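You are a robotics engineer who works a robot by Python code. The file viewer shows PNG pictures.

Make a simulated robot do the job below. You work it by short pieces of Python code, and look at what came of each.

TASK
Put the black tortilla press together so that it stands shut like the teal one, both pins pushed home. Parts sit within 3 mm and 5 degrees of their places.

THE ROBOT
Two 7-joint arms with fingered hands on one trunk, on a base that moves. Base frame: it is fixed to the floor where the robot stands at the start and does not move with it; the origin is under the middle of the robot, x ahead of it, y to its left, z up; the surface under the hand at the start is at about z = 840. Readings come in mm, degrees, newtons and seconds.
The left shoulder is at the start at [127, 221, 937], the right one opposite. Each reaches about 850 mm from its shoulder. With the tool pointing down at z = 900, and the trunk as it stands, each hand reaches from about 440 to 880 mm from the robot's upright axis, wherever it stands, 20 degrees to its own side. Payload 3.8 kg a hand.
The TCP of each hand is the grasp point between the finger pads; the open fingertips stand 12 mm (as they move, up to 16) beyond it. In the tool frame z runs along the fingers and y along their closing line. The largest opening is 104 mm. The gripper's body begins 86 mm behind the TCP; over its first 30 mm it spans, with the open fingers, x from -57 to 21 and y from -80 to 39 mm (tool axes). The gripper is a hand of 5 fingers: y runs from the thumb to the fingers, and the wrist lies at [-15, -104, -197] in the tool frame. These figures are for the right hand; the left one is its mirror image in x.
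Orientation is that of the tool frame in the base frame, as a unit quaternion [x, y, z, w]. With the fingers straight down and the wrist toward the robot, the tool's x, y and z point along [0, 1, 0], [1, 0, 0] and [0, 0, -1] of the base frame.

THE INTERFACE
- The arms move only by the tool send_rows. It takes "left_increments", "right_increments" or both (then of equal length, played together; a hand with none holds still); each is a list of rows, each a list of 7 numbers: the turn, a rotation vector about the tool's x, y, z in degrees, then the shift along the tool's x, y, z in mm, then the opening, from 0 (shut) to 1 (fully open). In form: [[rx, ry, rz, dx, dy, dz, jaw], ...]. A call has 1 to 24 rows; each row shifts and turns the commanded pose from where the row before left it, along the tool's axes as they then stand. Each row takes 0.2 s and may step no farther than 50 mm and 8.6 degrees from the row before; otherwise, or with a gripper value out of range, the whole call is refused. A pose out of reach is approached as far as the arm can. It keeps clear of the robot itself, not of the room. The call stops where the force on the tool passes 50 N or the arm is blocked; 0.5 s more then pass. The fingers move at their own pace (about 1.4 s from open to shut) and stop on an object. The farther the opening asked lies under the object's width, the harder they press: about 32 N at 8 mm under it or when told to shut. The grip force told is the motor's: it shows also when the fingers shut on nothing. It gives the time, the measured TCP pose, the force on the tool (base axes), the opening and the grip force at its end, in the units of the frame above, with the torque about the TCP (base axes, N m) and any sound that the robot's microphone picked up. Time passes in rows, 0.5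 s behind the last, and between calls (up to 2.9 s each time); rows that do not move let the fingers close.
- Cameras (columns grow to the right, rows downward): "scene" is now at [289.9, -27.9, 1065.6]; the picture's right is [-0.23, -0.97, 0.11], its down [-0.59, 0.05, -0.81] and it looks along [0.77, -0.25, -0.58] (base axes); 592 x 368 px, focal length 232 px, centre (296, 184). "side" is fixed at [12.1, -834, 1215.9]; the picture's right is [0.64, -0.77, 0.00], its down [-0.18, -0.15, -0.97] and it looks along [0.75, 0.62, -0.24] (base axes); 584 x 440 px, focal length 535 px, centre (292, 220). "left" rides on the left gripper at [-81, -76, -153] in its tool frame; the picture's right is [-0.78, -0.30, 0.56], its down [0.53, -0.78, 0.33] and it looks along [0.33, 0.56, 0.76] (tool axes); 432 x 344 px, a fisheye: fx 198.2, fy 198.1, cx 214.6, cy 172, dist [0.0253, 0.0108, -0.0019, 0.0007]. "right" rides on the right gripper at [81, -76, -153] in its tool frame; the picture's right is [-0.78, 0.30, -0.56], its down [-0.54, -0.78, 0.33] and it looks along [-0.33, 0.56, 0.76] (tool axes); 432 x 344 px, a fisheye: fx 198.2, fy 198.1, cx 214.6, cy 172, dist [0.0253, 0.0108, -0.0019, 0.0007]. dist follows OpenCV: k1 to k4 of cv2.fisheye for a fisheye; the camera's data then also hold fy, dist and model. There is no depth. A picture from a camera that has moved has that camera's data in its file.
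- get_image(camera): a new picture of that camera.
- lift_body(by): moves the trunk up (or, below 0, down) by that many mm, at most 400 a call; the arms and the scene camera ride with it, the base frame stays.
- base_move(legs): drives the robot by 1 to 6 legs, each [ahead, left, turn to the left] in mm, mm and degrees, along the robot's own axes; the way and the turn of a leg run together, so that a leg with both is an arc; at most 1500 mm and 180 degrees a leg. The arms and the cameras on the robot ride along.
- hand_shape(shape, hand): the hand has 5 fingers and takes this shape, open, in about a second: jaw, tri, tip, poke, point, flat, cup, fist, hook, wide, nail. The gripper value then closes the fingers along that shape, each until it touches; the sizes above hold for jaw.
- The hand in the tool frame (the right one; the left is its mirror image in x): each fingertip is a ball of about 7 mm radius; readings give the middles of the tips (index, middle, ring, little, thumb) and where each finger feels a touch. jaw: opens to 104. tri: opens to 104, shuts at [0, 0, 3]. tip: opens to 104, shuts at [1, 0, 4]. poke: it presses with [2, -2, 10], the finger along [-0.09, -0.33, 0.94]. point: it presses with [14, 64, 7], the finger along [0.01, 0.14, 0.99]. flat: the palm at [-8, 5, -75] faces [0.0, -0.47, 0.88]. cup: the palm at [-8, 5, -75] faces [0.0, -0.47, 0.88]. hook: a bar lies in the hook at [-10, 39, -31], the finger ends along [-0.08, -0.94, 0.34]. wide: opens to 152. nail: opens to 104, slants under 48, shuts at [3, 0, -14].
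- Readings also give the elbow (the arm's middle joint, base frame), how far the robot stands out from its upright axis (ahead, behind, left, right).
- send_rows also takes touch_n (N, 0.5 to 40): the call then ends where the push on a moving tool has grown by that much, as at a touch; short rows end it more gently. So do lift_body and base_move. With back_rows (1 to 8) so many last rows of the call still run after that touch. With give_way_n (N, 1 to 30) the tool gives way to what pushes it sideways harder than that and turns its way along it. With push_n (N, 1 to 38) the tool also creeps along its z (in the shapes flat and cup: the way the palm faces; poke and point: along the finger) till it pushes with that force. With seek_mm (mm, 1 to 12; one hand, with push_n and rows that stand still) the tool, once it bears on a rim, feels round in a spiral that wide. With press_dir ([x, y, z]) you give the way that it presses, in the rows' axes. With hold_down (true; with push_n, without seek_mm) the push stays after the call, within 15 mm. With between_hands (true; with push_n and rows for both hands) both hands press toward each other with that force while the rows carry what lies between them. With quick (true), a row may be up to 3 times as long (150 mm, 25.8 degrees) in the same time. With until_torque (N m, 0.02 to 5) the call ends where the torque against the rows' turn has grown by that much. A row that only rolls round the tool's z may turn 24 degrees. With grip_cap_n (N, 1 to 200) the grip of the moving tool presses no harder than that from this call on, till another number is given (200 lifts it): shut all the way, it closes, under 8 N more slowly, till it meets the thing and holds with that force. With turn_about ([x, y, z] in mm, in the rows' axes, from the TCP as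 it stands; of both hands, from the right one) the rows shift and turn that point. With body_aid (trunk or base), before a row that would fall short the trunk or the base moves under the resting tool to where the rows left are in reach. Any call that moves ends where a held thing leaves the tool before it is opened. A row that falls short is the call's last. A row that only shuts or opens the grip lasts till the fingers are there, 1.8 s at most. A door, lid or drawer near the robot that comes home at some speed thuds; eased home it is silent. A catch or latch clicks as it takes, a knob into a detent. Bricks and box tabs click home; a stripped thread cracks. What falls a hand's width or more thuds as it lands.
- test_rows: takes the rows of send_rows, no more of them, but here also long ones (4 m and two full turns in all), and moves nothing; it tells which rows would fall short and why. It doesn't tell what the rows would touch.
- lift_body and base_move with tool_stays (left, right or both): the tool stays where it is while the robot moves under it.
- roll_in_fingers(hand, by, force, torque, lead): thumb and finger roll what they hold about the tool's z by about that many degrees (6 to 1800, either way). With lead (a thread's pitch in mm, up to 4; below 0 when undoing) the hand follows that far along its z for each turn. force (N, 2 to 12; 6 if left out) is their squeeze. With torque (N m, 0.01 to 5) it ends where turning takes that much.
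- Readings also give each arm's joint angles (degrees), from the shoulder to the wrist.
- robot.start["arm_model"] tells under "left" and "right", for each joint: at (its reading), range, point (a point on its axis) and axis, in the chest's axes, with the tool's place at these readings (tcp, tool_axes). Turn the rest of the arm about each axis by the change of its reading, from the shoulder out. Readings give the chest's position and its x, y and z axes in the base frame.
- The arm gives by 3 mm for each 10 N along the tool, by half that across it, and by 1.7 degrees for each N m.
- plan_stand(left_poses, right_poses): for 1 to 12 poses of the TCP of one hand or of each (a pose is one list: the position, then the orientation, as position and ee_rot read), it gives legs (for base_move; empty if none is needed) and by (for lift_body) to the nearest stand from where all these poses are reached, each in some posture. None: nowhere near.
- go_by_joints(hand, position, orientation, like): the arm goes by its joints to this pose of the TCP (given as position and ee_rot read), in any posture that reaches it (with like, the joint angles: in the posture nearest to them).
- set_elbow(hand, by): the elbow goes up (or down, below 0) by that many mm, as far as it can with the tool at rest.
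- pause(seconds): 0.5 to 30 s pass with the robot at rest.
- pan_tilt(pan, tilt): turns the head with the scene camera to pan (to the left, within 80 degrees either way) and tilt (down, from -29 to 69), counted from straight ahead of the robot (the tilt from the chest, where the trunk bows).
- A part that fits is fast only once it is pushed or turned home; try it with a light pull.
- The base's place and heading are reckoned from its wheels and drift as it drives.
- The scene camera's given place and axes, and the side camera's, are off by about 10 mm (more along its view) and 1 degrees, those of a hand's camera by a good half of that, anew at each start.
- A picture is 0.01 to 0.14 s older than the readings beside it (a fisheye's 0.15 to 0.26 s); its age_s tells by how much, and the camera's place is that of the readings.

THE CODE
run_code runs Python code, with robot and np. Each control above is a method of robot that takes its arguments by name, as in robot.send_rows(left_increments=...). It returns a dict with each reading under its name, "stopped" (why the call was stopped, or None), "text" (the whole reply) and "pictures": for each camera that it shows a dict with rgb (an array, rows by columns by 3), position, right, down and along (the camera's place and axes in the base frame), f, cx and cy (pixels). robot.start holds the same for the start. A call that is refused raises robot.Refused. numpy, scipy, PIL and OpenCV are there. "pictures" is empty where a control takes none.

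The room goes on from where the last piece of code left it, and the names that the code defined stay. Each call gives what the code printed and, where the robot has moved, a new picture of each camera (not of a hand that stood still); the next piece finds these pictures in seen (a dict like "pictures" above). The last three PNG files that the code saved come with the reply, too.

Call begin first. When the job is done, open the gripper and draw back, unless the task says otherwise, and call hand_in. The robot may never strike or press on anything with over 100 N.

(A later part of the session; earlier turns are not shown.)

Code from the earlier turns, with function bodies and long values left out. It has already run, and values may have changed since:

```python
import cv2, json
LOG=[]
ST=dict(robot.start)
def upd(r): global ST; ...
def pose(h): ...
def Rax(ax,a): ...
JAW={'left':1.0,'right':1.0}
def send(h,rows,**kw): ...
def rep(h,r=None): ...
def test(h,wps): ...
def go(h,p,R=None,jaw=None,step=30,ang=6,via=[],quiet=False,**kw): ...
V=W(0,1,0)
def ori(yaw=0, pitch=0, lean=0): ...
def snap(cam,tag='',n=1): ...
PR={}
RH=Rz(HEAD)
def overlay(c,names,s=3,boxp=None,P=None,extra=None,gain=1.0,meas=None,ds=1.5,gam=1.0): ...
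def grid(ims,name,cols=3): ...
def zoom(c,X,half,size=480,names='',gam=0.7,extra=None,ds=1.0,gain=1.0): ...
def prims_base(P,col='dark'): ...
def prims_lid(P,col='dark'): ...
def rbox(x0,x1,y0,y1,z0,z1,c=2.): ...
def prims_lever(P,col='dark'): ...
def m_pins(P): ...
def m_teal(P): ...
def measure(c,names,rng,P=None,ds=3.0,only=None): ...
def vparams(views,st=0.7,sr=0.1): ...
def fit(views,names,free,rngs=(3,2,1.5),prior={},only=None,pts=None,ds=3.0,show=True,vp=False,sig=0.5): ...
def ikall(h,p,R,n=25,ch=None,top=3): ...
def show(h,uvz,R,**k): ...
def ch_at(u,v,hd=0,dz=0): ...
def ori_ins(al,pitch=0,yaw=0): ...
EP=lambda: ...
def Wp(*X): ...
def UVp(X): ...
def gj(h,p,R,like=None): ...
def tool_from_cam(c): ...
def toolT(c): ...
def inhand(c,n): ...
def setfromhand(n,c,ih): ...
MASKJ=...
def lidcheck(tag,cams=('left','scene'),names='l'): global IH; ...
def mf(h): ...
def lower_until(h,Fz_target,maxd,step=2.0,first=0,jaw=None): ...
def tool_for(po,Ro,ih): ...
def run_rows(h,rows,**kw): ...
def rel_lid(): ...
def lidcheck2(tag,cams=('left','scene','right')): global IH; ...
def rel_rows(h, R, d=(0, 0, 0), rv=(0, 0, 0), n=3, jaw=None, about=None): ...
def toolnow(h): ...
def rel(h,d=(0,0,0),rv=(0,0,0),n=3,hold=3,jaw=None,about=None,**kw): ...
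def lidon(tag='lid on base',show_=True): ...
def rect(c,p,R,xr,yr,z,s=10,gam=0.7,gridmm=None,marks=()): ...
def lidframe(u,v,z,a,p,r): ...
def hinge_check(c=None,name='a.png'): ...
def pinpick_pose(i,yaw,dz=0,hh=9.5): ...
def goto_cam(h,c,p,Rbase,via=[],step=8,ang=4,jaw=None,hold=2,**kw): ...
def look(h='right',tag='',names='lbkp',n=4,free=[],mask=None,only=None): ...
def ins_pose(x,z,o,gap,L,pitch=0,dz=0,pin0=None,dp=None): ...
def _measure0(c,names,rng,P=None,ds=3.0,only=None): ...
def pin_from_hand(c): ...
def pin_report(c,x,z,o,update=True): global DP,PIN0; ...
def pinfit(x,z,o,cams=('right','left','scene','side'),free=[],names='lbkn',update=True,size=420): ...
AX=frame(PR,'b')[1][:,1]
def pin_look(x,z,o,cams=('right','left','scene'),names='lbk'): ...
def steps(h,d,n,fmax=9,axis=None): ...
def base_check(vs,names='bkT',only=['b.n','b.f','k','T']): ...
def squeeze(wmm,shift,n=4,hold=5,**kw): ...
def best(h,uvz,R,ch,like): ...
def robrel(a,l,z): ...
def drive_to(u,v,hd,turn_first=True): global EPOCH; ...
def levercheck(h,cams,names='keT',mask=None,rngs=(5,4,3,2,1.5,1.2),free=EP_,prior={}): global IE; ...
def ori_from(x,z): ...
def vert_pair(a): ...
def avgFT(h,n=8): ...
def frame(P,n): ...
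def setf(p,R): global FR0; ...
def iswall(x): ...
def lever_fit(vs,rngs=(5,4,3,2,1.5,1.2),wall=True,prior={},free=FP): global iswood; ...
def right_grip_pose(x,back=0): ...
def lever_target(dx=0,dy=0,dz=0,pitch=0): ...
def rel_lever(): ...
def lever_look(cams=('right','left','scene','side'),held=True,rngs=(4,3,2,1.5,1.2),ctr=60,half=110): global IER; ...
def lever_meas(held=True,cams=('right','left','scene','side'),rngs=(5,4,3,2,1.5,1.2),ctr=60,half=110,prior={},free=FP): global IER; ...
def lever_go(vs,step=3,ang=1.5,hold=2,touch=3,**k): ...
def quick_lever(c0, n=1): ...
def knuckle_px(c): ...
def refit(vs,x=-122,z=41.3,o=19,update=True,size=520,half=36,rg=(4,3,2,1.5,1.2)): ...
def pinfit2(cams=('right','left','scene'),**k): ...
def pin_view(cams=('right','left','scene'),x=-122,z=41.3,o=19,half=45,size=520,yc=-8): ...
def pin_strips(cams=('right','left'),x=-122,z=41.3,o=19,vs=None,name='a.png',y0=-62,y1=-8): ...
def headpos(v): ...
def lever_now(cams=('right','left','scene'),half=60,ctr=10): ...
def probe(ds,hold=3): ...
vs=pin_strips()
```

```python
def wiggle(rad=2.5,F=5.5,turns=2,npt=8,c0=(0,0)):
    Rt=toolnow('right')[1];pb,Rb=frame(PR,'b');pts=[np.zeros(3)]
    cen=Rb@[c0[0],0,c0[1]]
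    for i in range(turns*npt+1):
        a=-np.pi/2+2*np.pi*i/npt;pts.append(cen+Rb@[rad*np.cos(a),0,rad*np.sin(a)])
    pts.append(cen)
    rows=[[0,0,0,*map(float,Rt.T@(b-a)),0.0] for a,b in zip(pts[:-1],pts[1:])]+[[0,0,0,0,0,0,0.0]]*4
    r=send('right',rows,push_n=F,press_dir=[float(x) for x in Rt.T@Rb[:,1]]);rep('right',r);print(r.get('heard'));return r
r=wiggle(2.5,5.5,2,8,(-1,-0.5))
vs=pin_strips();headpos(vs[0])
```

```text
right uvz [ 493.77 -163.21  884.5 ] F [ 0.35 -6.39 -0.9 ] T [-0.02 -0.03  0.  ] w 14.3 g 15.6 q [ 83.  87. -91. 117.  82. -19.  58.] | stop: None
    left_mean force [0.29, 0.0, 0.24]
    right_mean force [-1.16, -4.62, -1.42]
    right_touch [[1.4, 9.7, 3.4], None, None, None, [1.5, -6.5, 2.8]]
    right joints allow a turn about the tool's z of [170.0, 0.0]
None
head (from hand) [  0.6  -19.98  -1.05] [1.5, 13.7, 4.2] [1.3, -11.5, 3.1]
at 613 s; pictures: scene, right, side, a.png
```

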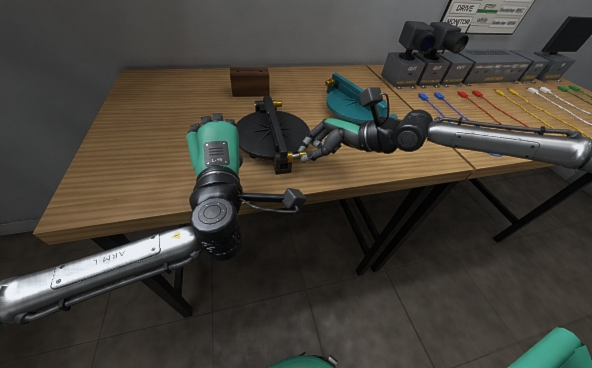

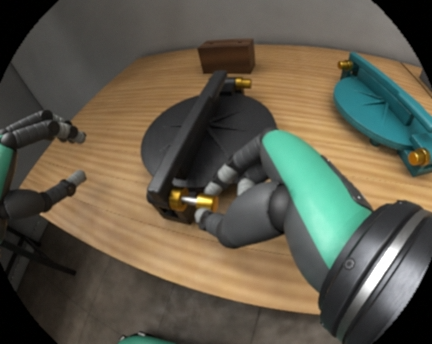

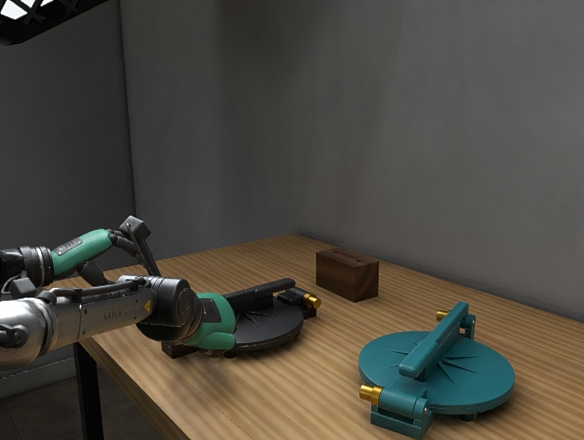

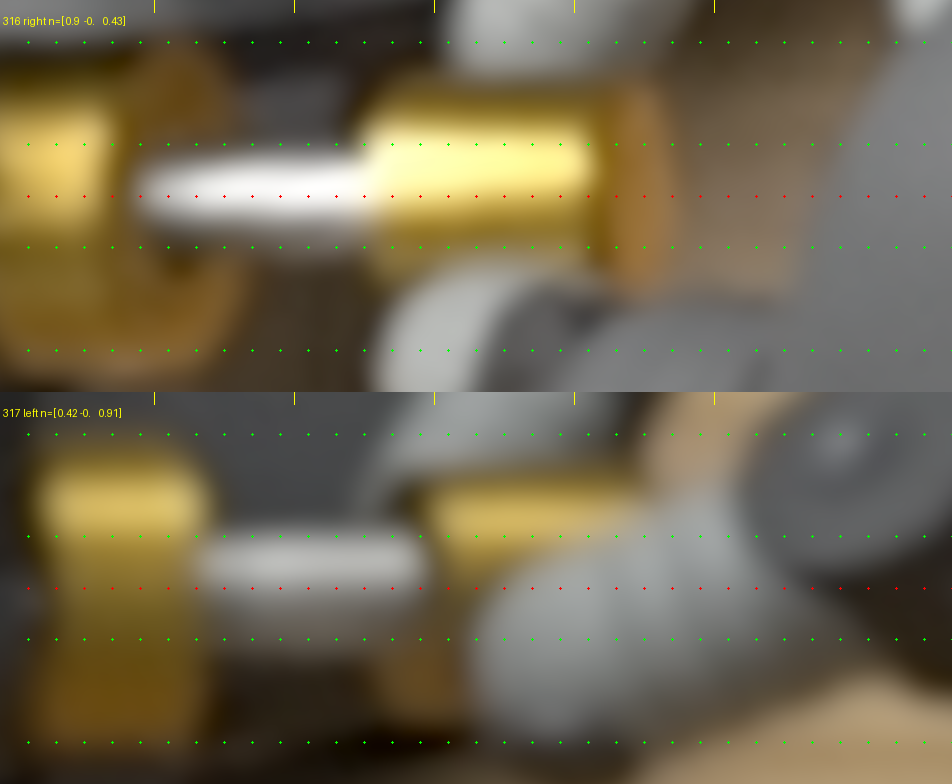

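```python
r=wiggle(1.5,6,2,8,(-0.7,0.7))
vs=pin_strips();headpos(vs[0])
```

```text
right uvz [ 493.14 -161.82  884.  ] F [-0.02 -5.24 -2.  ] T [-0.01  0.01  0.03] w 14.2 g 15.6 q [ 82.  87. -91. 118.  81. -19.  59.] | stop: None
    left_mean force [-0.03, 0.39, 0.36]
    right_mean force [-1.35, -5.96, -1.31]
    right_touch [[2.3, 11.0, 4.6], None, None, None, [1.6, -7.1, 3.2]]
    right joints allow a turn about the tool's z of [170.0, 0.0]
None
head (from hand) [  0.2  -19.08  -0.48] [3.1, 15.0, 4.4] [2.1, -12.1, 2.8]
at 618 s; pictures: scene, side, a.png
```

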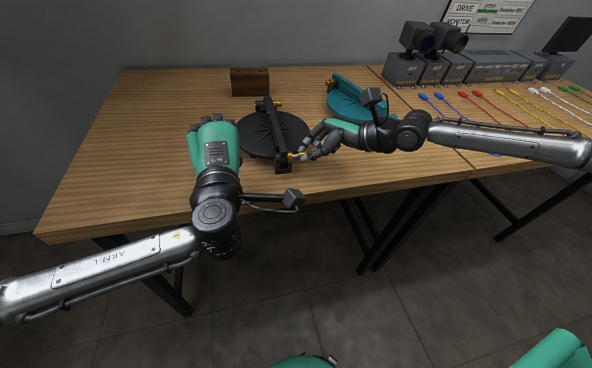

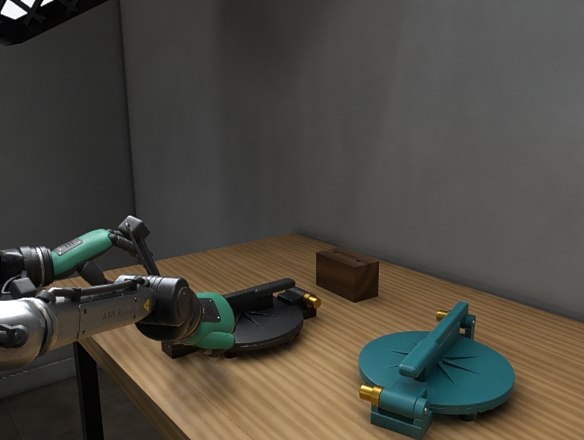

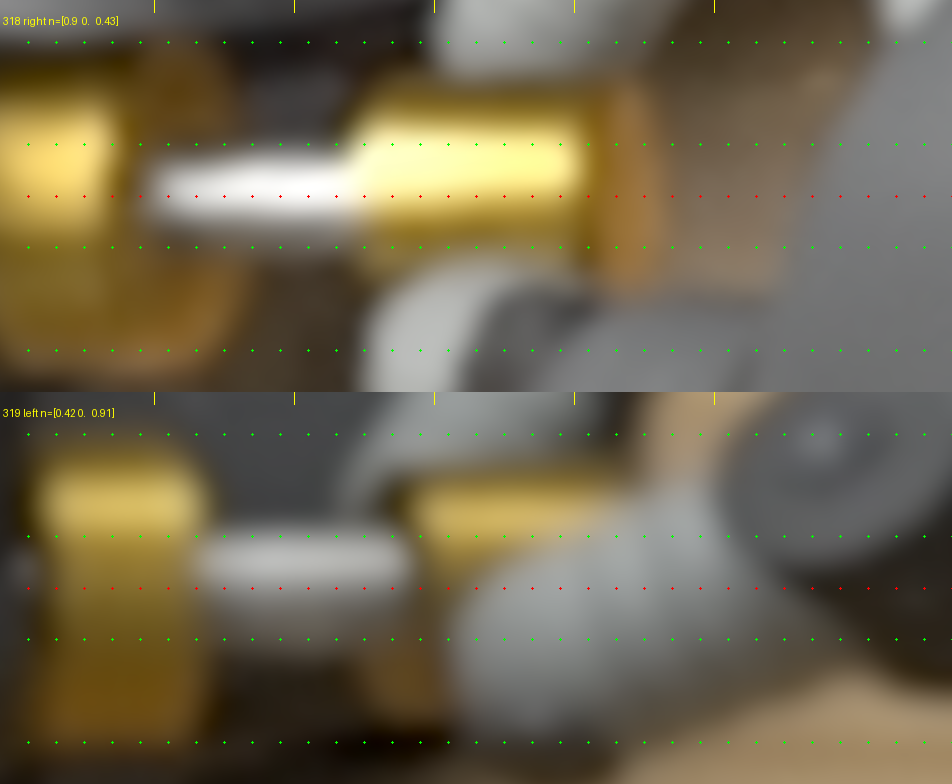

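```python
r=rel('right',RH@(np.array(AX)*-3.0+[-0.7,0,-0.7]),n=2,hold=4)
r=run_rows('right',[[0,0,0,0,0,0,j] for j in (0.06,0.1,0.14,0.18,0.22,0.26,0.3,0.34,0.34,0.34)])
r=rel('right',RH@(np.array(AX)*-25.0+[0,0,10]),n=4,hold=1,touch_n=4)
vs=pin_strips()
r=rel('right',RH@(np.array([0,-5,70.])),n=6,hold=2,touch_n=4)
```

```text
right uvz [ 492.59 -162.97  883.3 ] F [ 3.72 -2.32 -1.2 ] T [-0.02 -0.01 -0.02] w 14.6 g 16.1 q [ 82.  87. -91. 118.  81. -18.  59.] | stop: None
    left_mean force [-0.01, 0.04, -0.1]
    right_mean force [1.48, -3.03, -1.51]
    right_touch [[1.9, 11.2, 3.7], None, None, None, [1.8, -7.2, 2.1]]
    right joints allow a turn about the tool's z of [170.0, 0.0]
right uvz [ 490.96 -163.04  883.6 ] F [-0.73  0.04  0.3 ] T [-0.02  0.05 -0.01] w 36.9 g 0.1 q [ 82.  87. -91. 118.  82. -18.  59.] | stop: None
    left_mean force [-0.08, 0.05, -0.02]
    right_mean force [0.88, -1.04, -0.39]
    right joints allow a turn about the tool's z of [170.0, 0.0]
right uvz [ 485.94 -185.75  893.5 ] F [-0.49 -0.52 -0.4 ] T [ 0.   -0.01 -0.02] w 37.2 g 0.1 q [ 82.  91. -90. 118.  93. -19.  47.] | stop: None
    right joints allow a turn about the tool's z of [170.0, 0.0]
right uvz [ 482.67 -190.71  964.9 ] F [ 0.1   0.43 -0.1 ] T [ 0.   -0.01 -0.03] w 37.2 g 0.1 q [ 87.  95. -82. 121.  98. -30.  48.] | stop: None
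    left_mean force [0.04, 0.3, 0.2]
    right_mean force [0.52, 0.46, 0.22]
    right joints allow a turn about the tool's z of [150.0, 0.0]
at 627 s; pictures: scene, right, side, a.png
```

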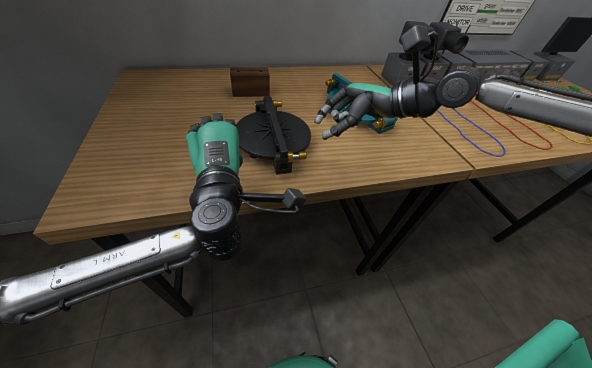

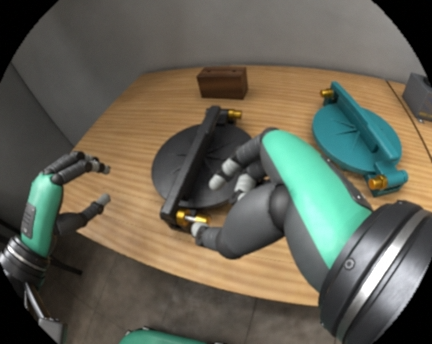

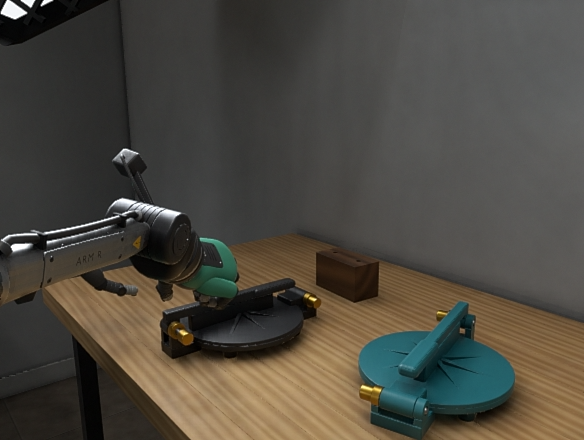

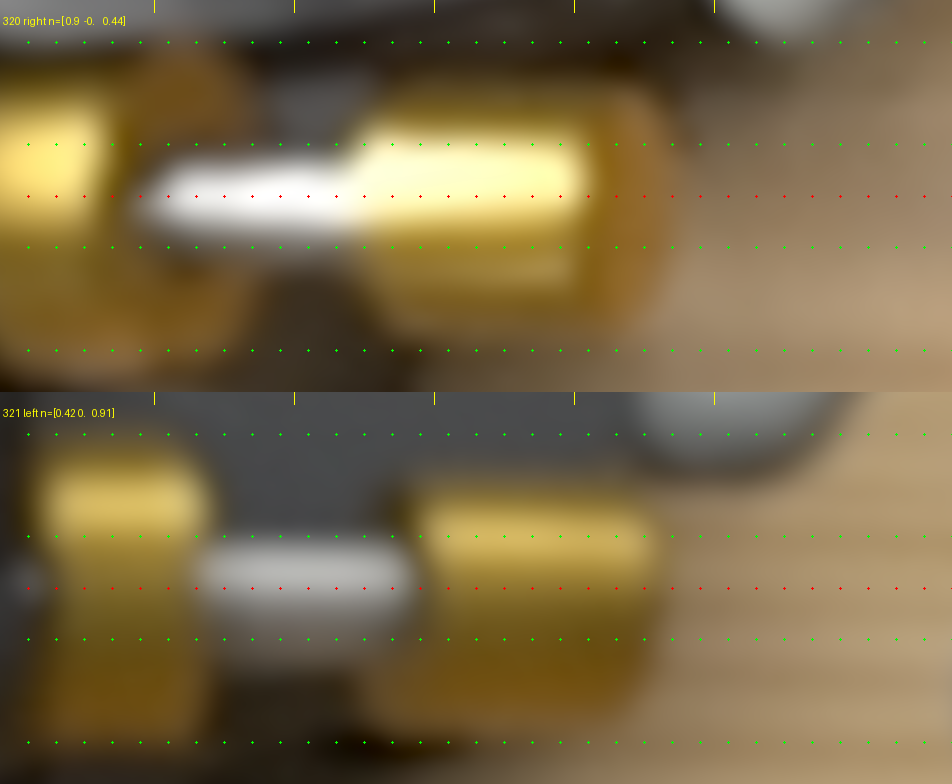

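```python
RL=ori(-5,50,0)
go('left',Wp(np.array([490,45,935.])),RL,step=15,ang=4,touch_n=6)
RS=ori(90.8,-6)
pb,Rb=frame(PR,'b')
def sq_pose(yc,zc=35.8,dz=0,x=-122,R=None):
    R=RS if R is None else R
    pb,Rb=frame(PR,'b');return pb+Rb@[x,yc,zc+dz]-(RH.T@R)@[0.5,0,3.5],R
p,R=sq_pose(-17,dz=100)
print(p,test('right',[(Wp(p),R),(Wp(p-[0,0,100]),R)]))
print(best('right',p-[0,0,100],R,ch_at(-63,-21,10.5),[100,60,-94,95,119,-63,-57]))
```

```text
left uvz [495.14  46.47 934.5 ] F [ 1.51  0.14 -0.1 ] T [0.03 0.01 0.  ] w 30.2 g 0.0 q [ 72.  34. -87. 118. -24. -68.  90.] | stop: None
    left joints allow a turn about the tool's z of [350.0, -110.0]
   err [ 2.1  -0.32 -0.5 ] 0.06
[ 493.53 -133.97  980.49] every row is in reach
right fingertips at the last pose, as now bent (base frame): [[462.0, -217.0, 873.0], [465.0, -242.0, 927.0], [480.0, -247.0, 936.0], [492.0, -250.0, 943.0], [451.0, -265.0, 880.0]]
('e0 m43', [85.0, 57.0, -74.0, 92.0, 105.0, -72.0, -50.0], [252.0, -422.0, 1075.0])
at 630 s; pictures: scene, left, side
```

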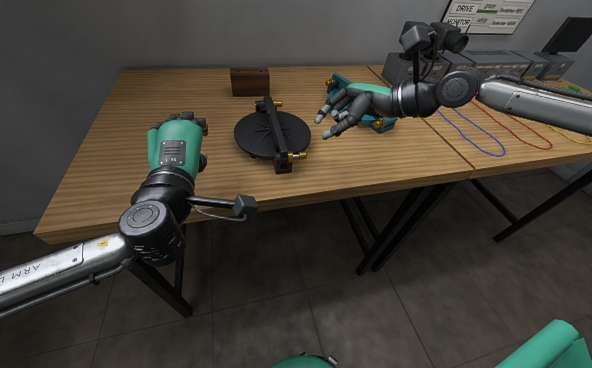

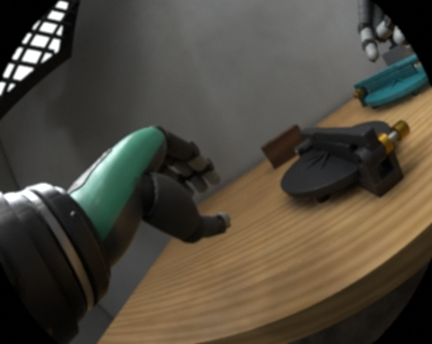

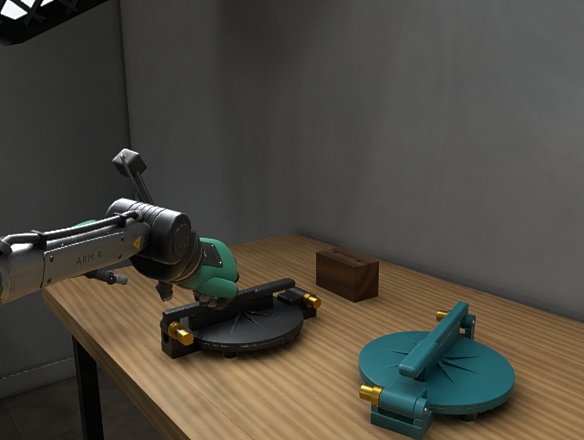

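```python
go('right',Wp(p),R,step=15,ang=5,touch_n=6)
print('elbow',UVp(ST['right_elbow']))
for j in (0.5,0.7,0.86):
    r=send('right',[[0,0,0,0,0,0,j]]*4);print('tip',j,r['right_width'],r['right_fingertips'])
r=upd(robot.hand_shape(shape='tri',hand='right'));JAW['right']=1.0
for j in (0.86,0.7,0.5):
    r=send('right',[[0,0,0,0,0,0,j]]*4);print('tri',j,r['right_width'],r['right_fingertips'])
```

```text
right uvz [ 498.25 -131.49  979.9 ] F [ 0.6  -0.37 -0.5 ] T [ 0.   -0.01 -0.01] w 37.3 g 0.0 q [100.  57. -79.  90. 113. -79. -47.] | stop: None
    right joints allow a turn about the tool's z of [220.0, -120.0]
   err [ 1.34  0.68 -0.59] 0.24
elbow [ 257.32 -418.57 1125.4 ]
tip 0.5 50.9 [[0.2, 33.0, 3.9], [-9.1, -3.9, -46.4], [-25.1, -7.4, -56.1], [-37.4, -7.6, -61.9], [0.8, -33.8, 2.6]]
tip 0.7 69.9 [[0.2, 43.0, 4.0], [-9.1, -3.9, -46.4], [-25.1, -7.4, -56.1], [-37.4, -7.6, -61.9], [-0.1, -44.4, 2.9]]
tip 0.86 87.4 [[-0.1, 51.8, 3.8], [-9.1, -3.9, -46.4], [-25.1, -7.4, -56.1], [-37.4, -7.6, -61.9], [0.1, -53.3, 3.0]]
tri 0.86 90.7 [[7.6, 51.3, 5.7], [-9.3, 49.4, 4.6], [-25.1, -7.4, -56.1], [-37.0, -8.0, -61.9], [-0.6, -50.0, 3.4]]
tri 0.7 73.5 [[9.1, 42.9, 3.5], [-8.7, 44.3, 4.6], [-24.8, -6.6, -55.0], [-37.0, -8.0, -61.9], [0.0, -43.9, 3.2]]
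tri 0.5 50.7 [[9.0, 33.2, 4.2], [-9.0, 32.9, 3.9], [-24.8, -6.6, -55.0], [-37.0, -8.0, -61.9], [-0.2, -33.4, 3.4]]
at 644 s; pictures: scene, right, side
```

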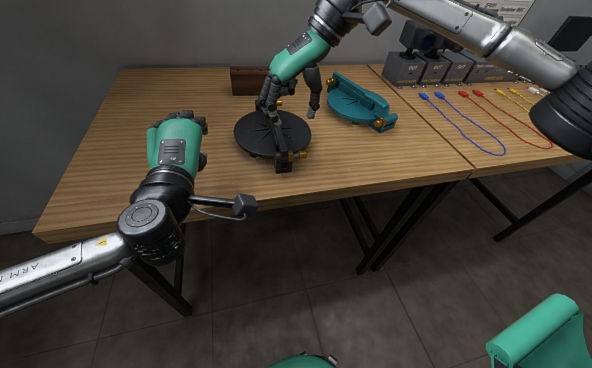

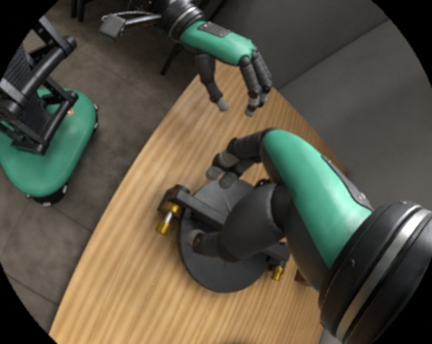

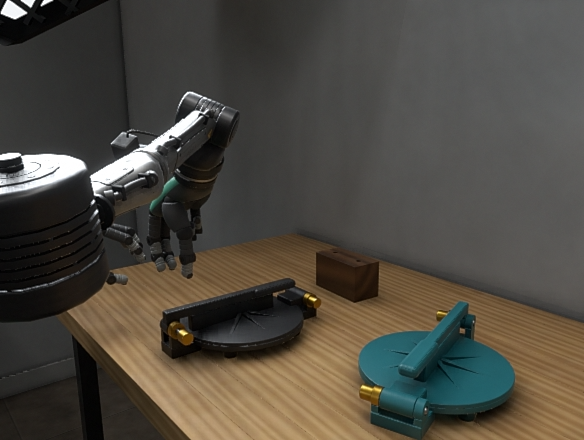

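```python
r=upd(robot.hand_shape(shape='tip',hand='right'));JAW['right']=1.0
r=send('right',[[0,0,0,0,0,0,0.86]]*3)
print('elbow',UVp(ST['right_elbow']))
c=look('right','sq',names='lbkTf')
p,R=sq_pose(-17,dz=22)
r=goto_cam('right',c,p,R,step=8,hold=2,touch_n=3)
print('elbow',UVp(ST['right_elbow']))
def sq_view(half=65,size=520,cams=('right','left','scene','side'),yc=-15):
    vs=[snap(c_,'sq',4) for c_ in cams]
    for v in vs:
        if v['cam']=='left':v['mask']=MASKJ
    fit([v for v in vs if v['cam']!='side'],'lbkTf',[],(3,2,1.5),ds=1.5,vp=True,show=False)
    pb,Rb=frame(PR,'b');pt,Rt=toolT(vs[0]);ft=np.array(ST['right_fingertips'])
    print('index',Rb.T@(pt+Rt@ft[0]-pb)-[-122,0,41.3],'thumb',Rb.T@(pt+Rt@ft[4]-pb)-[-122,0,41.3],'middle',Rb.T@(pt+Rt@ft[1]-pb)-[-122,0,41.3])
    ex=np.array([pb+Rb@[-122,y,41.3] for y in range(-60,31,10)])
    grid([zoom(v,pb+Rb@[-122,yc,50],half,size,'',extra=ex,gam=0.6) for v in vs],'a.png',2);return vs
vs=sq_view(size=640)
```

```text
elbow [ 257.32 -418.57 1125.4 ]
{(322, 'right'): (212, 0.23)}
right uvz [ 494.39 -131.66  902.2 ] F [ 0.38  1.01 -0.3 ] T [-0.02  0.01 -0.02] w 89.2 g 0.0 q [ 93.  58. -82.  93. 109. -70. -50.] | stop: None
    left_mean force [-0.16, -0.07, 0.06]
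    right_mean force [-0.12, -0.05, -0.2]
    right joints allow a turn about the tool's z of [210.0, -130.0]
elbow [ 251.   -426.79 1103.6 ]
index [-0.31 34.43 11.4 ] thumb [ -0.5  -69.13  23.93] middle [  7.37 -15.62  69.  ]
at 650 s; pictures: scene, right, side, a.png
```

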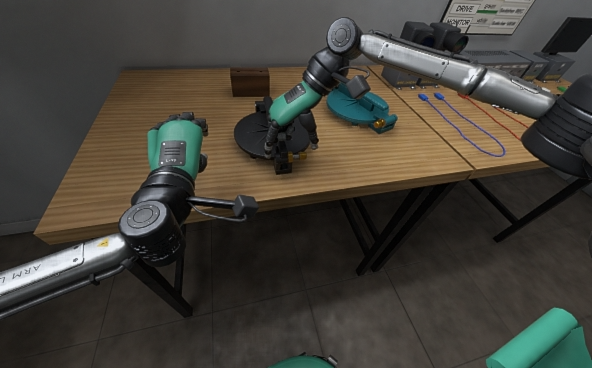

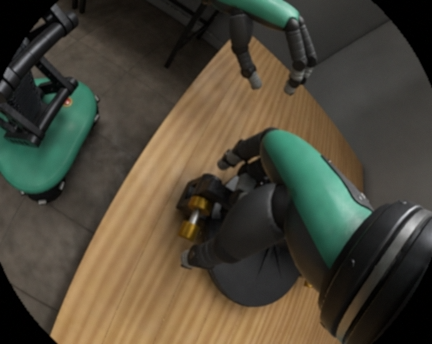

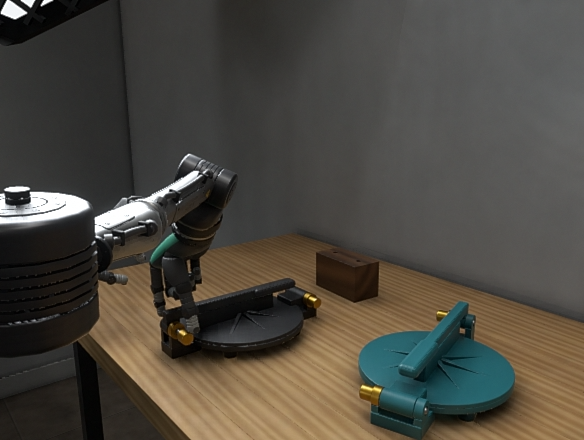

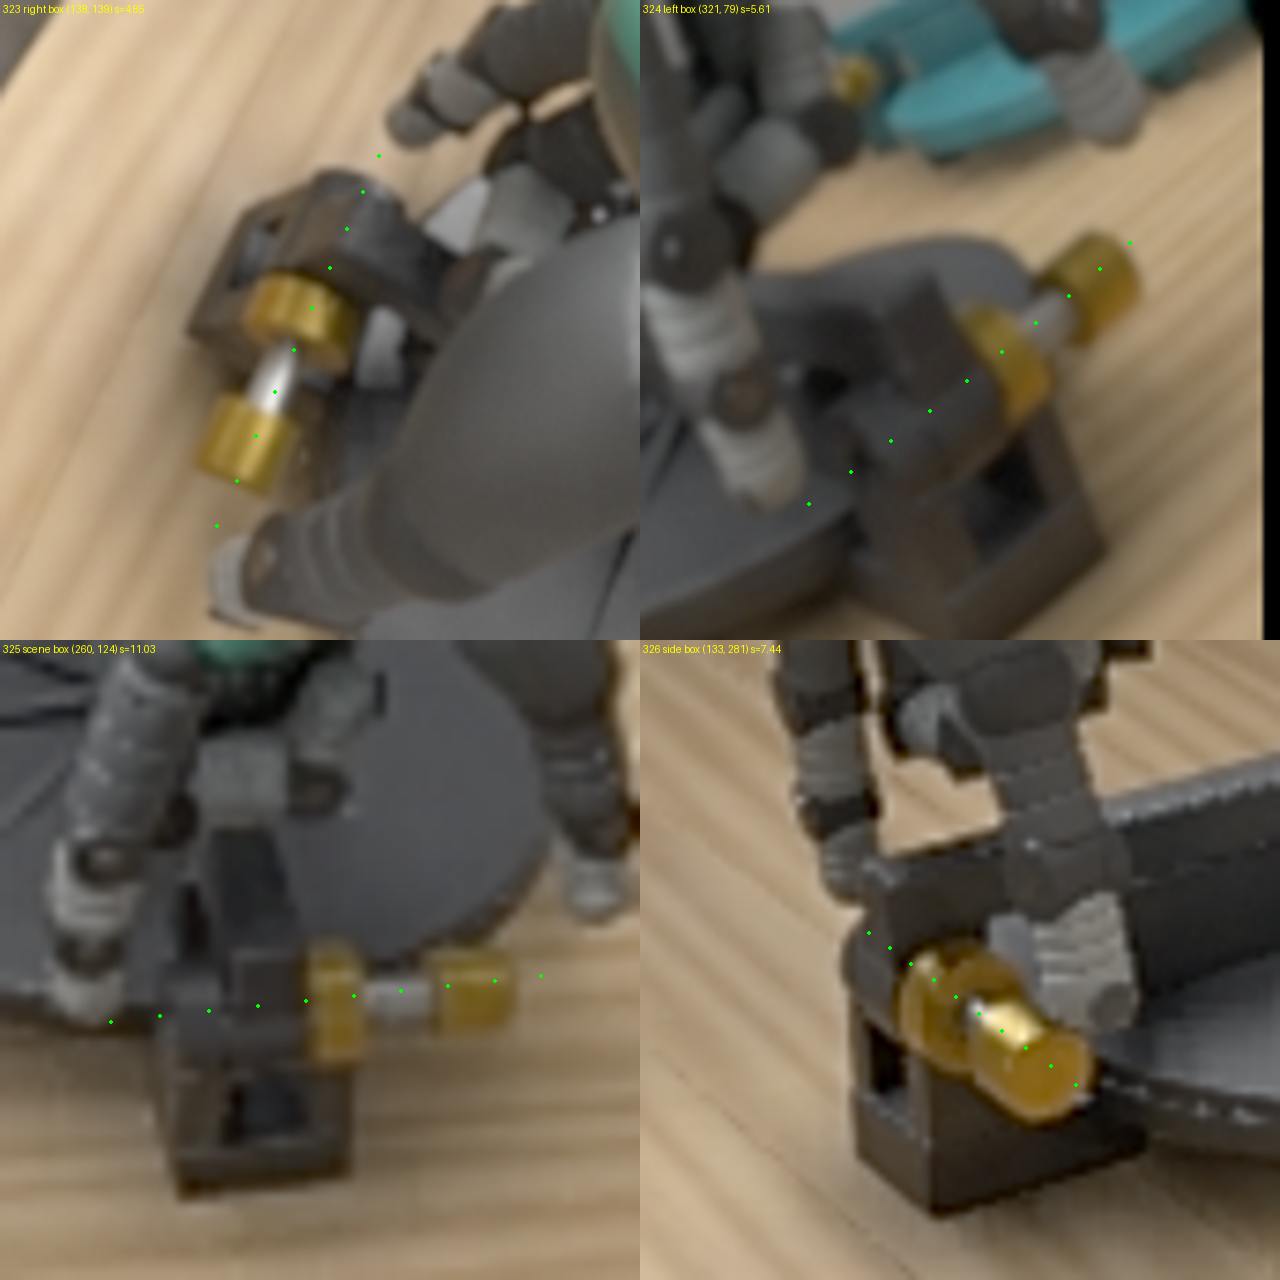

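```python
a,b=LOG[279],LOG[326]
def shift(a,b,box):
    x0,y0,x1,y1=box;A=a['rgbf'].mean(2).astype(np.float32);B=b['rgbf'].mean(2).astype(np.float32)
    A=cv2.GaussianBlur(A,(0,0),0.7);B=cv2.GaussianBlur(B,(0,0),0.7)
    Wm=np.eye(2,3,dtype=np.float32);cc_,Wm=cv2.findTransformECC(A[y0:y1,x0:x1],B[y0:y1,x0:x1],Wm,cv2.MOTION_TRANSLATION,(3,100,1e-6),None,1);return Wm[:,2].round(2),round(cc_,3)
for nm,box in(('near ped',(158,343,198,362)),('far',(285,285,325,322)),('disc',(215,335,305,360)),('teal',(355,380,440,438)),('block',(312,262,382,302)),('handle',(262,274,300,292))):
    print(nm,shift(a,b,box))
old={k:PR[k] for k in('b_u','b_v','b_a')}
fit(vs,'bkT',['b_u','b_v','b_a'],(3,2,1.5),ds=1.5,vp=True,only=['b.n','b.f','k','T']);print(old);PR.update(old)
grid([overlay(c,'b',8,(150,300,220,370),gam=0.6) for c in (a,b)],'b.png',2)
```

```text
near ped (array([0.68, 0.89], dtype=float32), 0.968)
far (array([ 0.02, -0.01], dtype=float32), 0.995)
disc (array([-0.4 , -0.22], dtype=float32), 0.984)
teal (array([-0.01, -0.01], dtype=float32), 0.994)
block (array([ 0.12, -0.04], dtype=float32), 0.987)
handle (array([ 0.09, -0.12], dtype=float32), 0.991)
Traceback (most recent call last):
  File "code53", line 5, in _measure0
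    for k,(Vs,cl) in model(P,names).items():
                     ~~~~~^^^^^^^^^
  File "code12", line 12, in model
    for n in names:d.update(MODELS[n](P))
                            ~~~~~~~~~^^^
  File "code15", line 24, in <lambda>
    MODELS['b']=lambda P:place(P,'b',prims_base(P))
                                     ~~~~~~~~~~^^^
  File "code15", line 11, in prims_base
    d[s+'ped']=(box(sg*90,x+sg*P['pw'],-o,o,0,P['hp']),col)
                ~~~^^^^^^^^^^^^^^^^^^^^^^^^^^^^^^^^^^^
TypeError: 'tuple' object is not callable
at 650 s; pictures: none, as the robot has not moved
```

```python
import linecache,re
found=None
for k,v in list(linecache.cache.items()):
    if k.startswith('code') and len(v)>2:
        L=v[2]
        for i,l in enumerate(L):
            if l.startswith('def box('):
                j=i+1
                while j<len(L) and L[j][:1] in(' ','\t'):j+=1
                found=''.join(L[i:j]);print(k,found)
exec(found)
fit(vs,'bkT',['b_u','b_v','b_a'],(3,2,1.5),ds=1.5,vp=True,only=['b.n','b.f','k','T']);print(old);PR.update(old)
grid([overlay(c_,'b',8,(150,300,220,370),gam=0.6) for c_ in (LOG[279],LOG[326])]+[overlay(c_,'',8,(150,300,220,370),gam=0.6) for c_ in (LOG[279],LOG[326])],'b.png',2)
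```

```text
code11 def box(x0,x1,y0,y1,z0,z1): return np.array([[x,y,z] for x in(x0,x1) for y in(y0,y1) for z in(z0,z1)],float)

n 598 mad 0.193
b_u=614.52(0.24)  b_v=-116.38(0.27)  b_a=0.66(0.11)
{'b_u': 614.7864910433602, 'b_v': -115.66247924936097, 'b_a': 0.7911819209433609}
at 650 s; pictures: b.png
```

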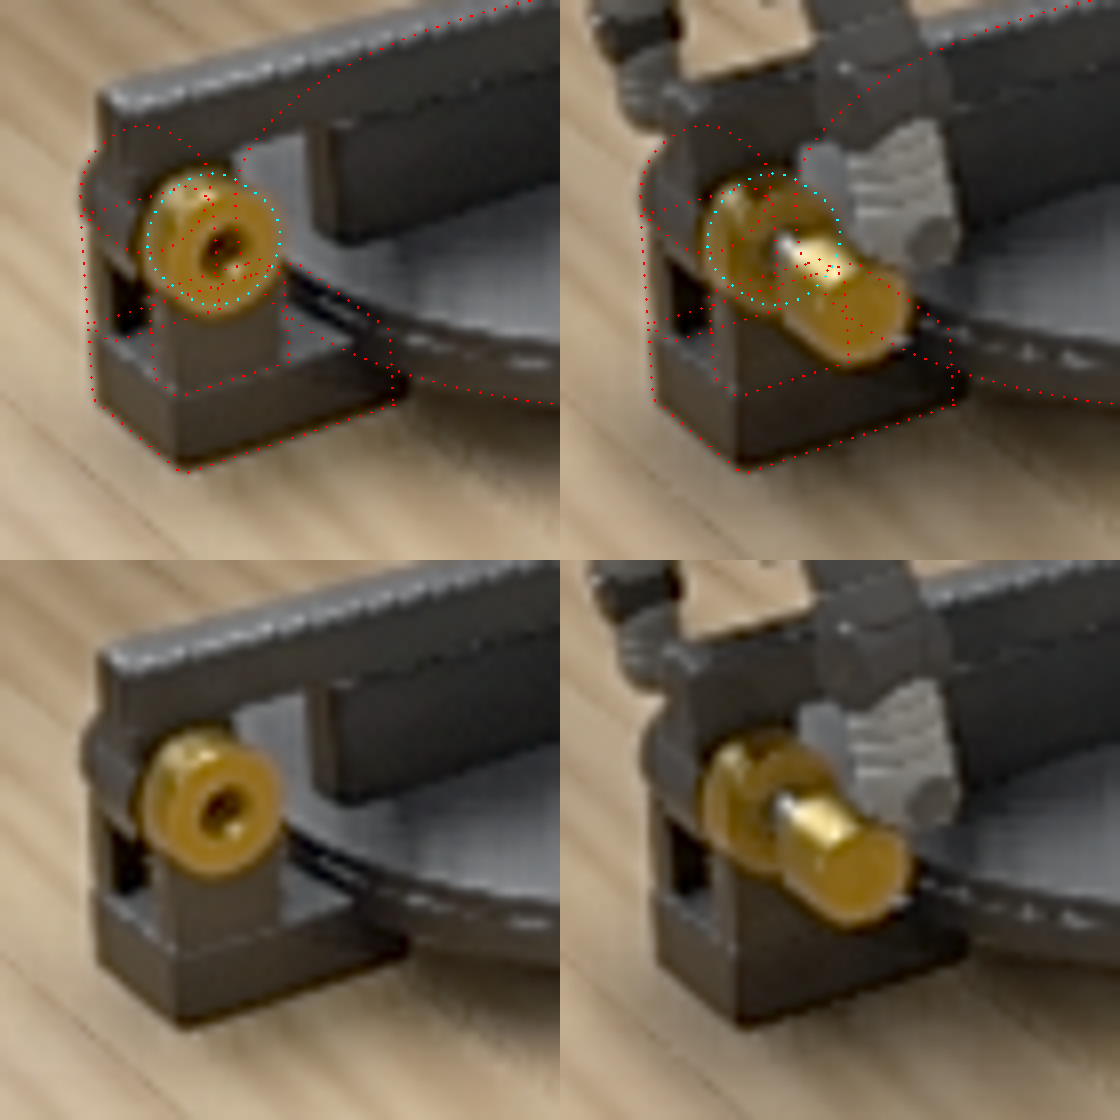

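```python
r=rel('right',RH@np.array([-0.7,0.8,-23.3]),n=8,hold=3,touch_n=2.5)
vs=sq_view(size=640)
```

```text
right uvz [ 495.27 -130.12  888.8 ] F [0.57 0.64 1.1 ] T [ 0.05 -0.08  0.01] w 89.2 g 0.1 q [ 91.  58. -82.  93. 108. -69. -50.] | stop: stopped in row 7 (right hand): the force on the tool changed by as much as was asked; the commanded pose now lies on the row's line, as far along as the tool got
    right_touch [None, [-10.4, 22.3, -21.7], None, None, None]
    right joints allow a turn about the tool's z of [200.0, -130.0]
    stopped in row 7 (right hand) the force on the tool changed by as much as was asked; the commanded pose now lies on the row's line, as far along as the tool got
index [-0.37 34.51 -3.38] thumb [ -0.64 -69.05   9.19] middle [  7.22 -15.53  54.25]
at 652 s; pictures: scene, right, side, a.png
```

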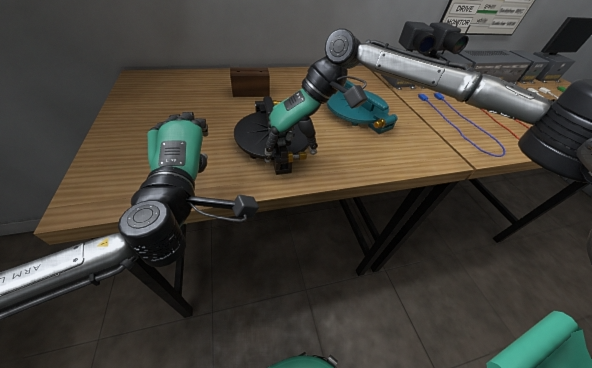

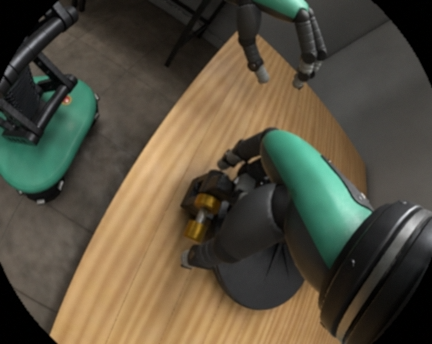

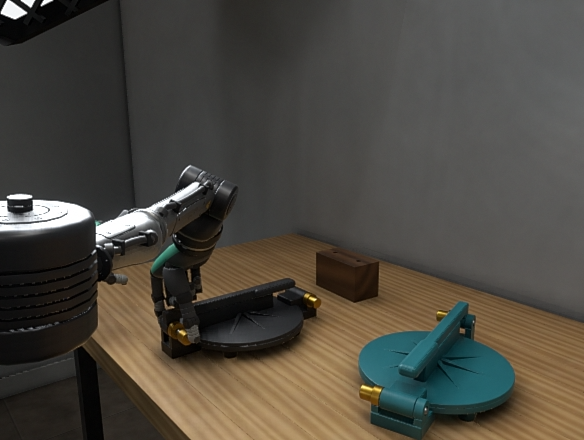

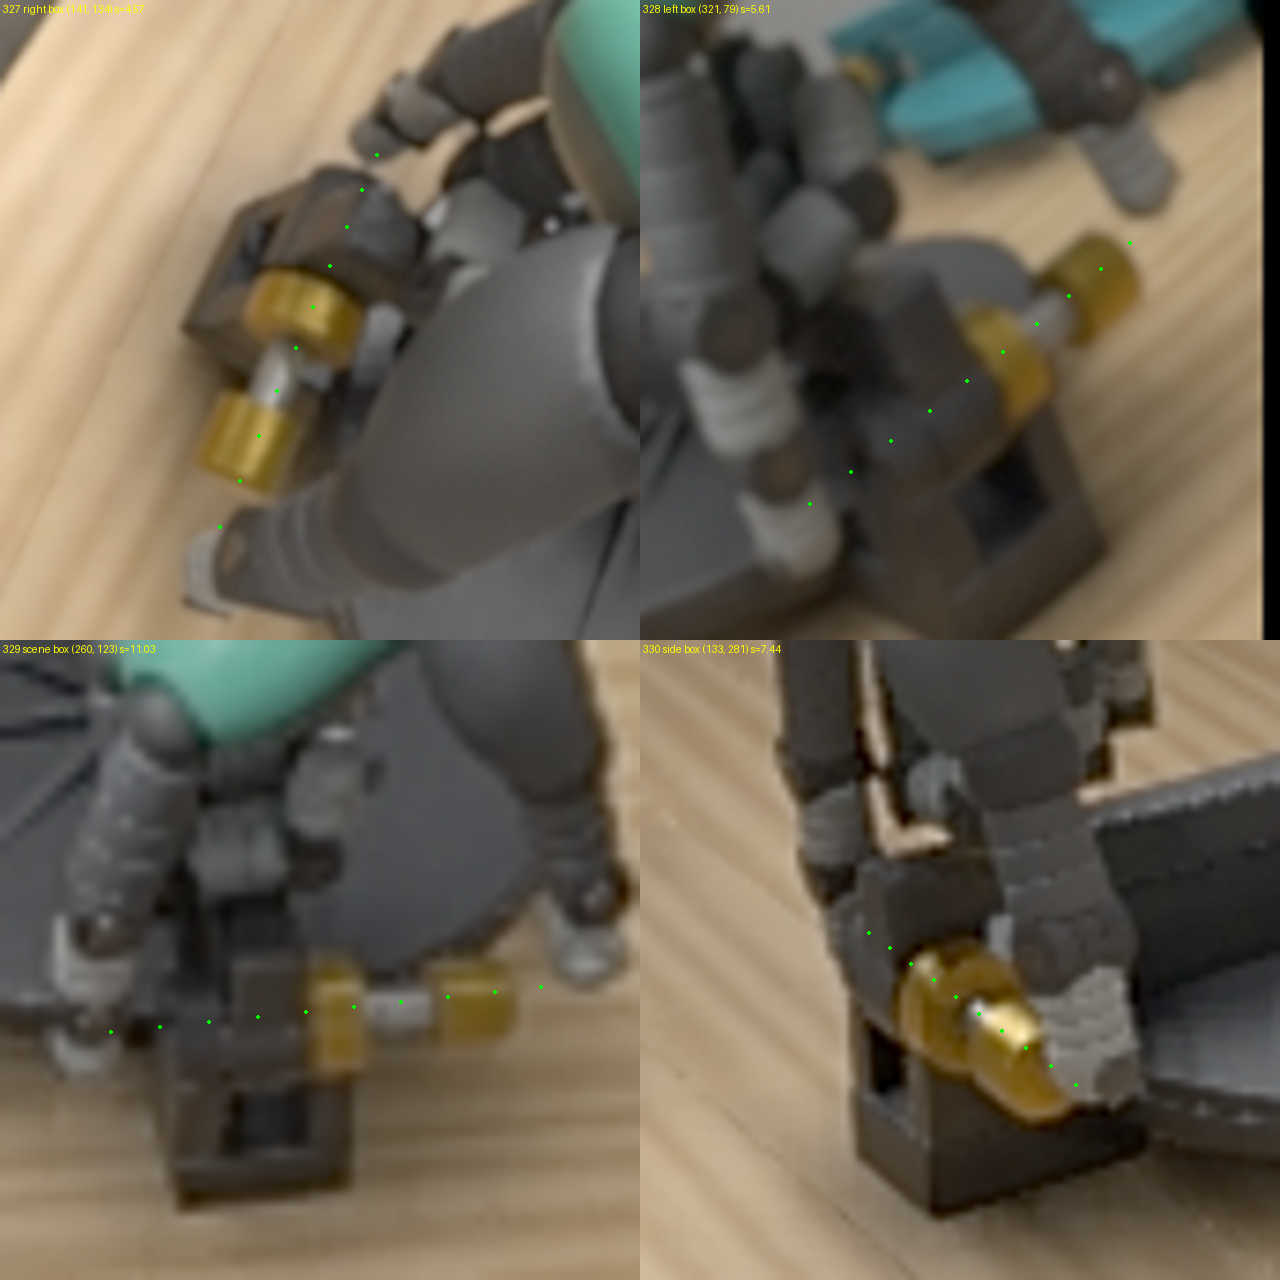

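```python
r=rel('right',[0,0,65.],n=6,hold=1)
r=upd(robot.hand_shape(shape='tri',hand='right'));JAW['right']=1.0
r=send('right',[[0,0,0,0,0,0,0.84]]*3)
RS=Rax(V,-15)@ori(90.8,-3)
c=look('right','sq',names='lbkTf')
p,R=sq_pose(-16.5,zc=41.3-3.5,dz=20,x=-122.7)
print(test('right',[(Wp(p),R),(Wp(p-[0,0,20]),R)]))
r=goto_cam('right',c,p,R,via=[(p+[0,0,35],R)],step=8,ang=3,hold=2,touch_n=2.5)
vs=sq_view(size=640)
```

```text
right uvz [ 494.54 -131.42  953.9 ] F [-0.26 -1.09 -0.3 ] T [ 0.01 -0.01 -0.01] w 89.2 g 0.0 q [ 96.  58. -78.  92. 110. -76. -47.] | stop: None
    right joints allow a turn about the tool's z of [220.0, -120.0]
{(331, 'right'): (162, 0.17)}
every row is in reach
right fingertips at the last pose, as now bent (base frame): [[458.0, -187.0, 875.0], [474.0, -191.0, 880.0], [462.0, -244.0, 944.0], [471.0, -246.0, 953.0], [442.0, -289.0, 884.0]]
right uvz [ 491.82 -129.89  903.1 ] F [0.64 0.35 0.9 ] T [ 0.02  0.03 -0.03] w 86.4 g 0.0 q [ 91.  67. -82. 107. 101. -57. -50.] | stop: None
    left_mean force [-0.32, 0.09, -0.19]
    right_mean force [-0.06, 0.31, -0.02]
    right joints allow a turn about the tool's z of [180.0, -150.0]
index [-8.57 35.45 11.94] thumb [ -1.5  -67.66  19.27] middle [ 8.59 35.44 15.89]
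at 659 s; pictures: scene, right, side, a.png
```

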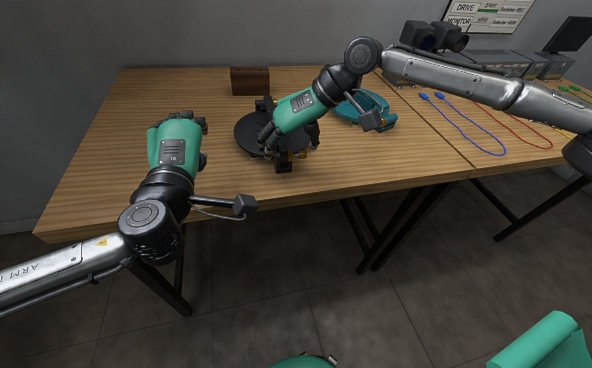

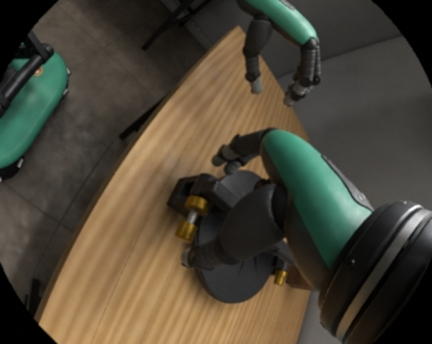

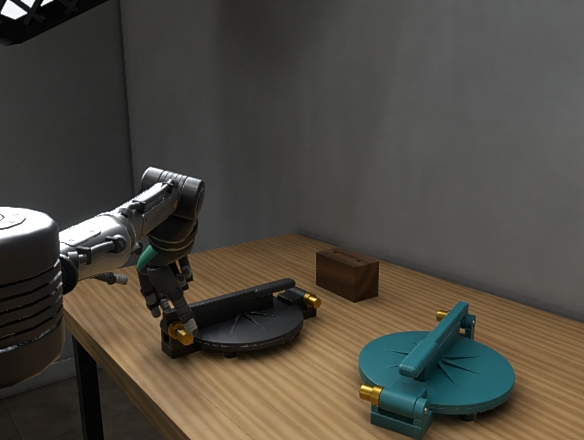

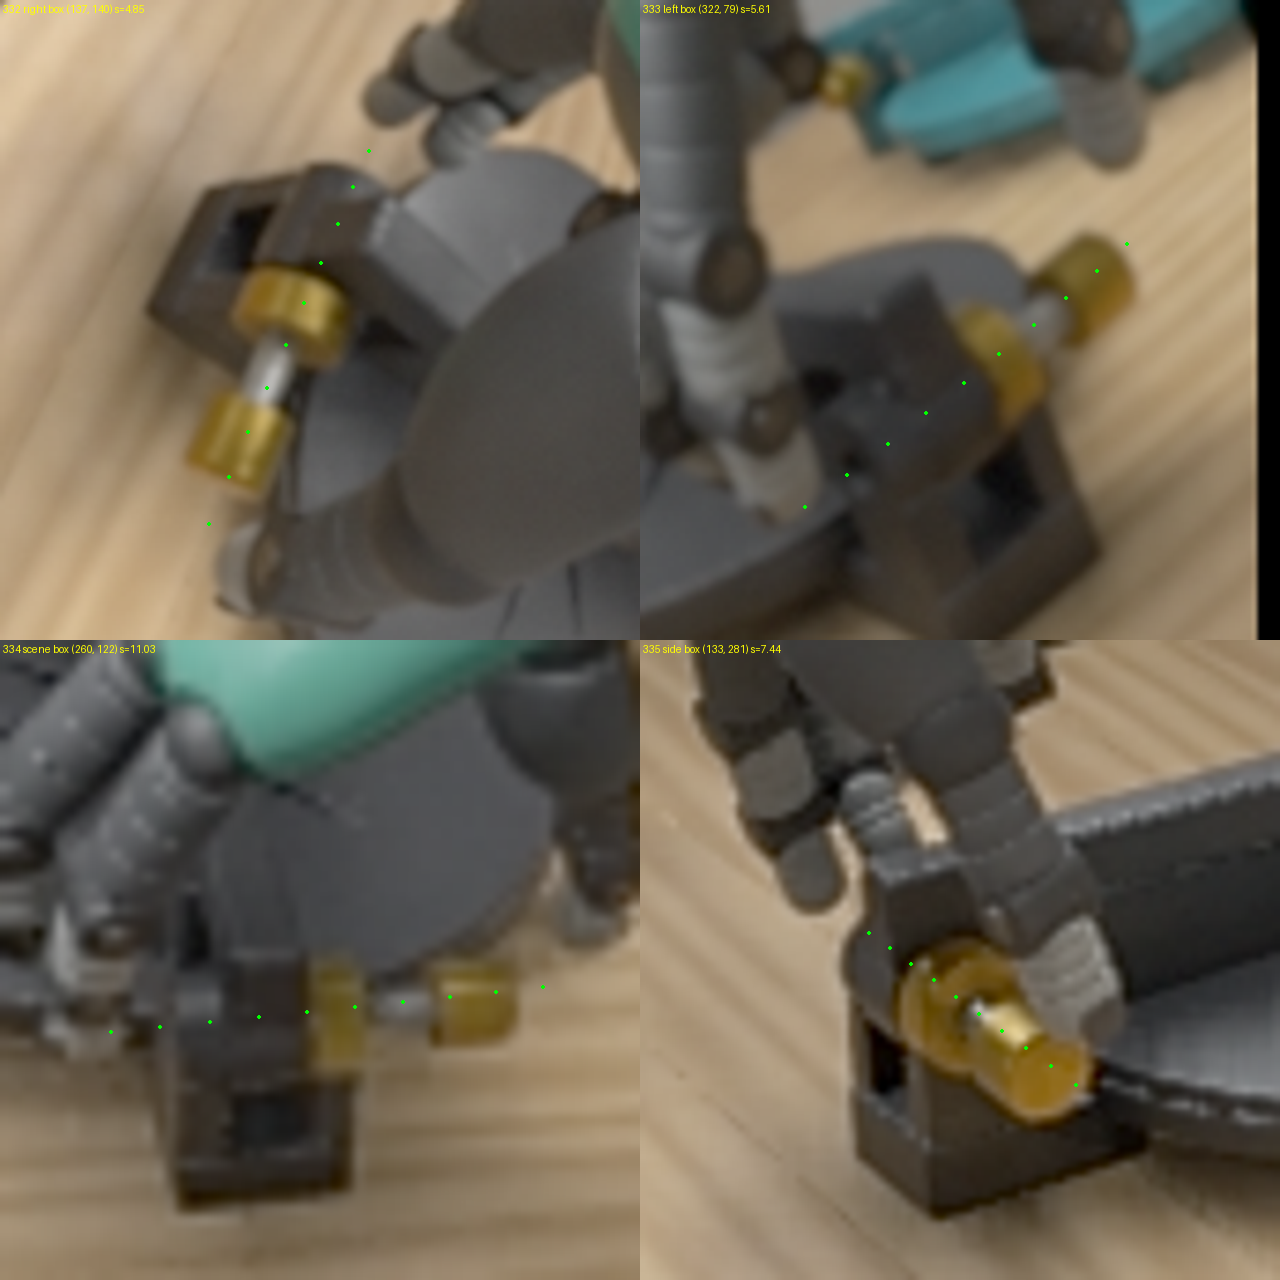

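```python
r=rel('right',RH@np.array([-0.5,0.0,-20.5]),n=7,hold=3,touch_n=2.5)
if not r['stopped']:
    r=run_rows('right',[[0,0,0,0,0,0,0.78]]*5)
vs=sq_view(size=640,half=55)
```

```text
right uvz [ 491.91 -129.36  883.2 ] F [ 0.57 -0.69  0.1 ] T [ 0.   -0.01  0.  ] w 86.4 g 0.0 q [ 89.  67. -83. 106. 100. -55. -51.] | stop: None
    left_mean force [0.08, 0.03, 0.23]
    right_mean force [0.01, -0.1, 0.08]
    right joints allow a turn about the tool's z of [180.0, -150.0]
right uvz [ 491.88 -129.26  883.3 ] F [-0.12  0.07  0.3 ] T [-0.01 -0.02 -0.03] w 81.2 g 0.0 q [ 89.  67. -83. 106. 100. -55. -51.] | stop: None
    left_mean force [0.08, -0.05, -0.21]
    right_mean force [0.01, 0.24, -0.05]
    right joints allow a turn about the tool's z of [180.0, -150.0]
index [-10.12  32.55  -8.13] thumb [ -3.19 -64.09   0.29] middle [ 6.41 32.39 -3.37]
at 662 s; pictures: scene, right, side, a.png
```

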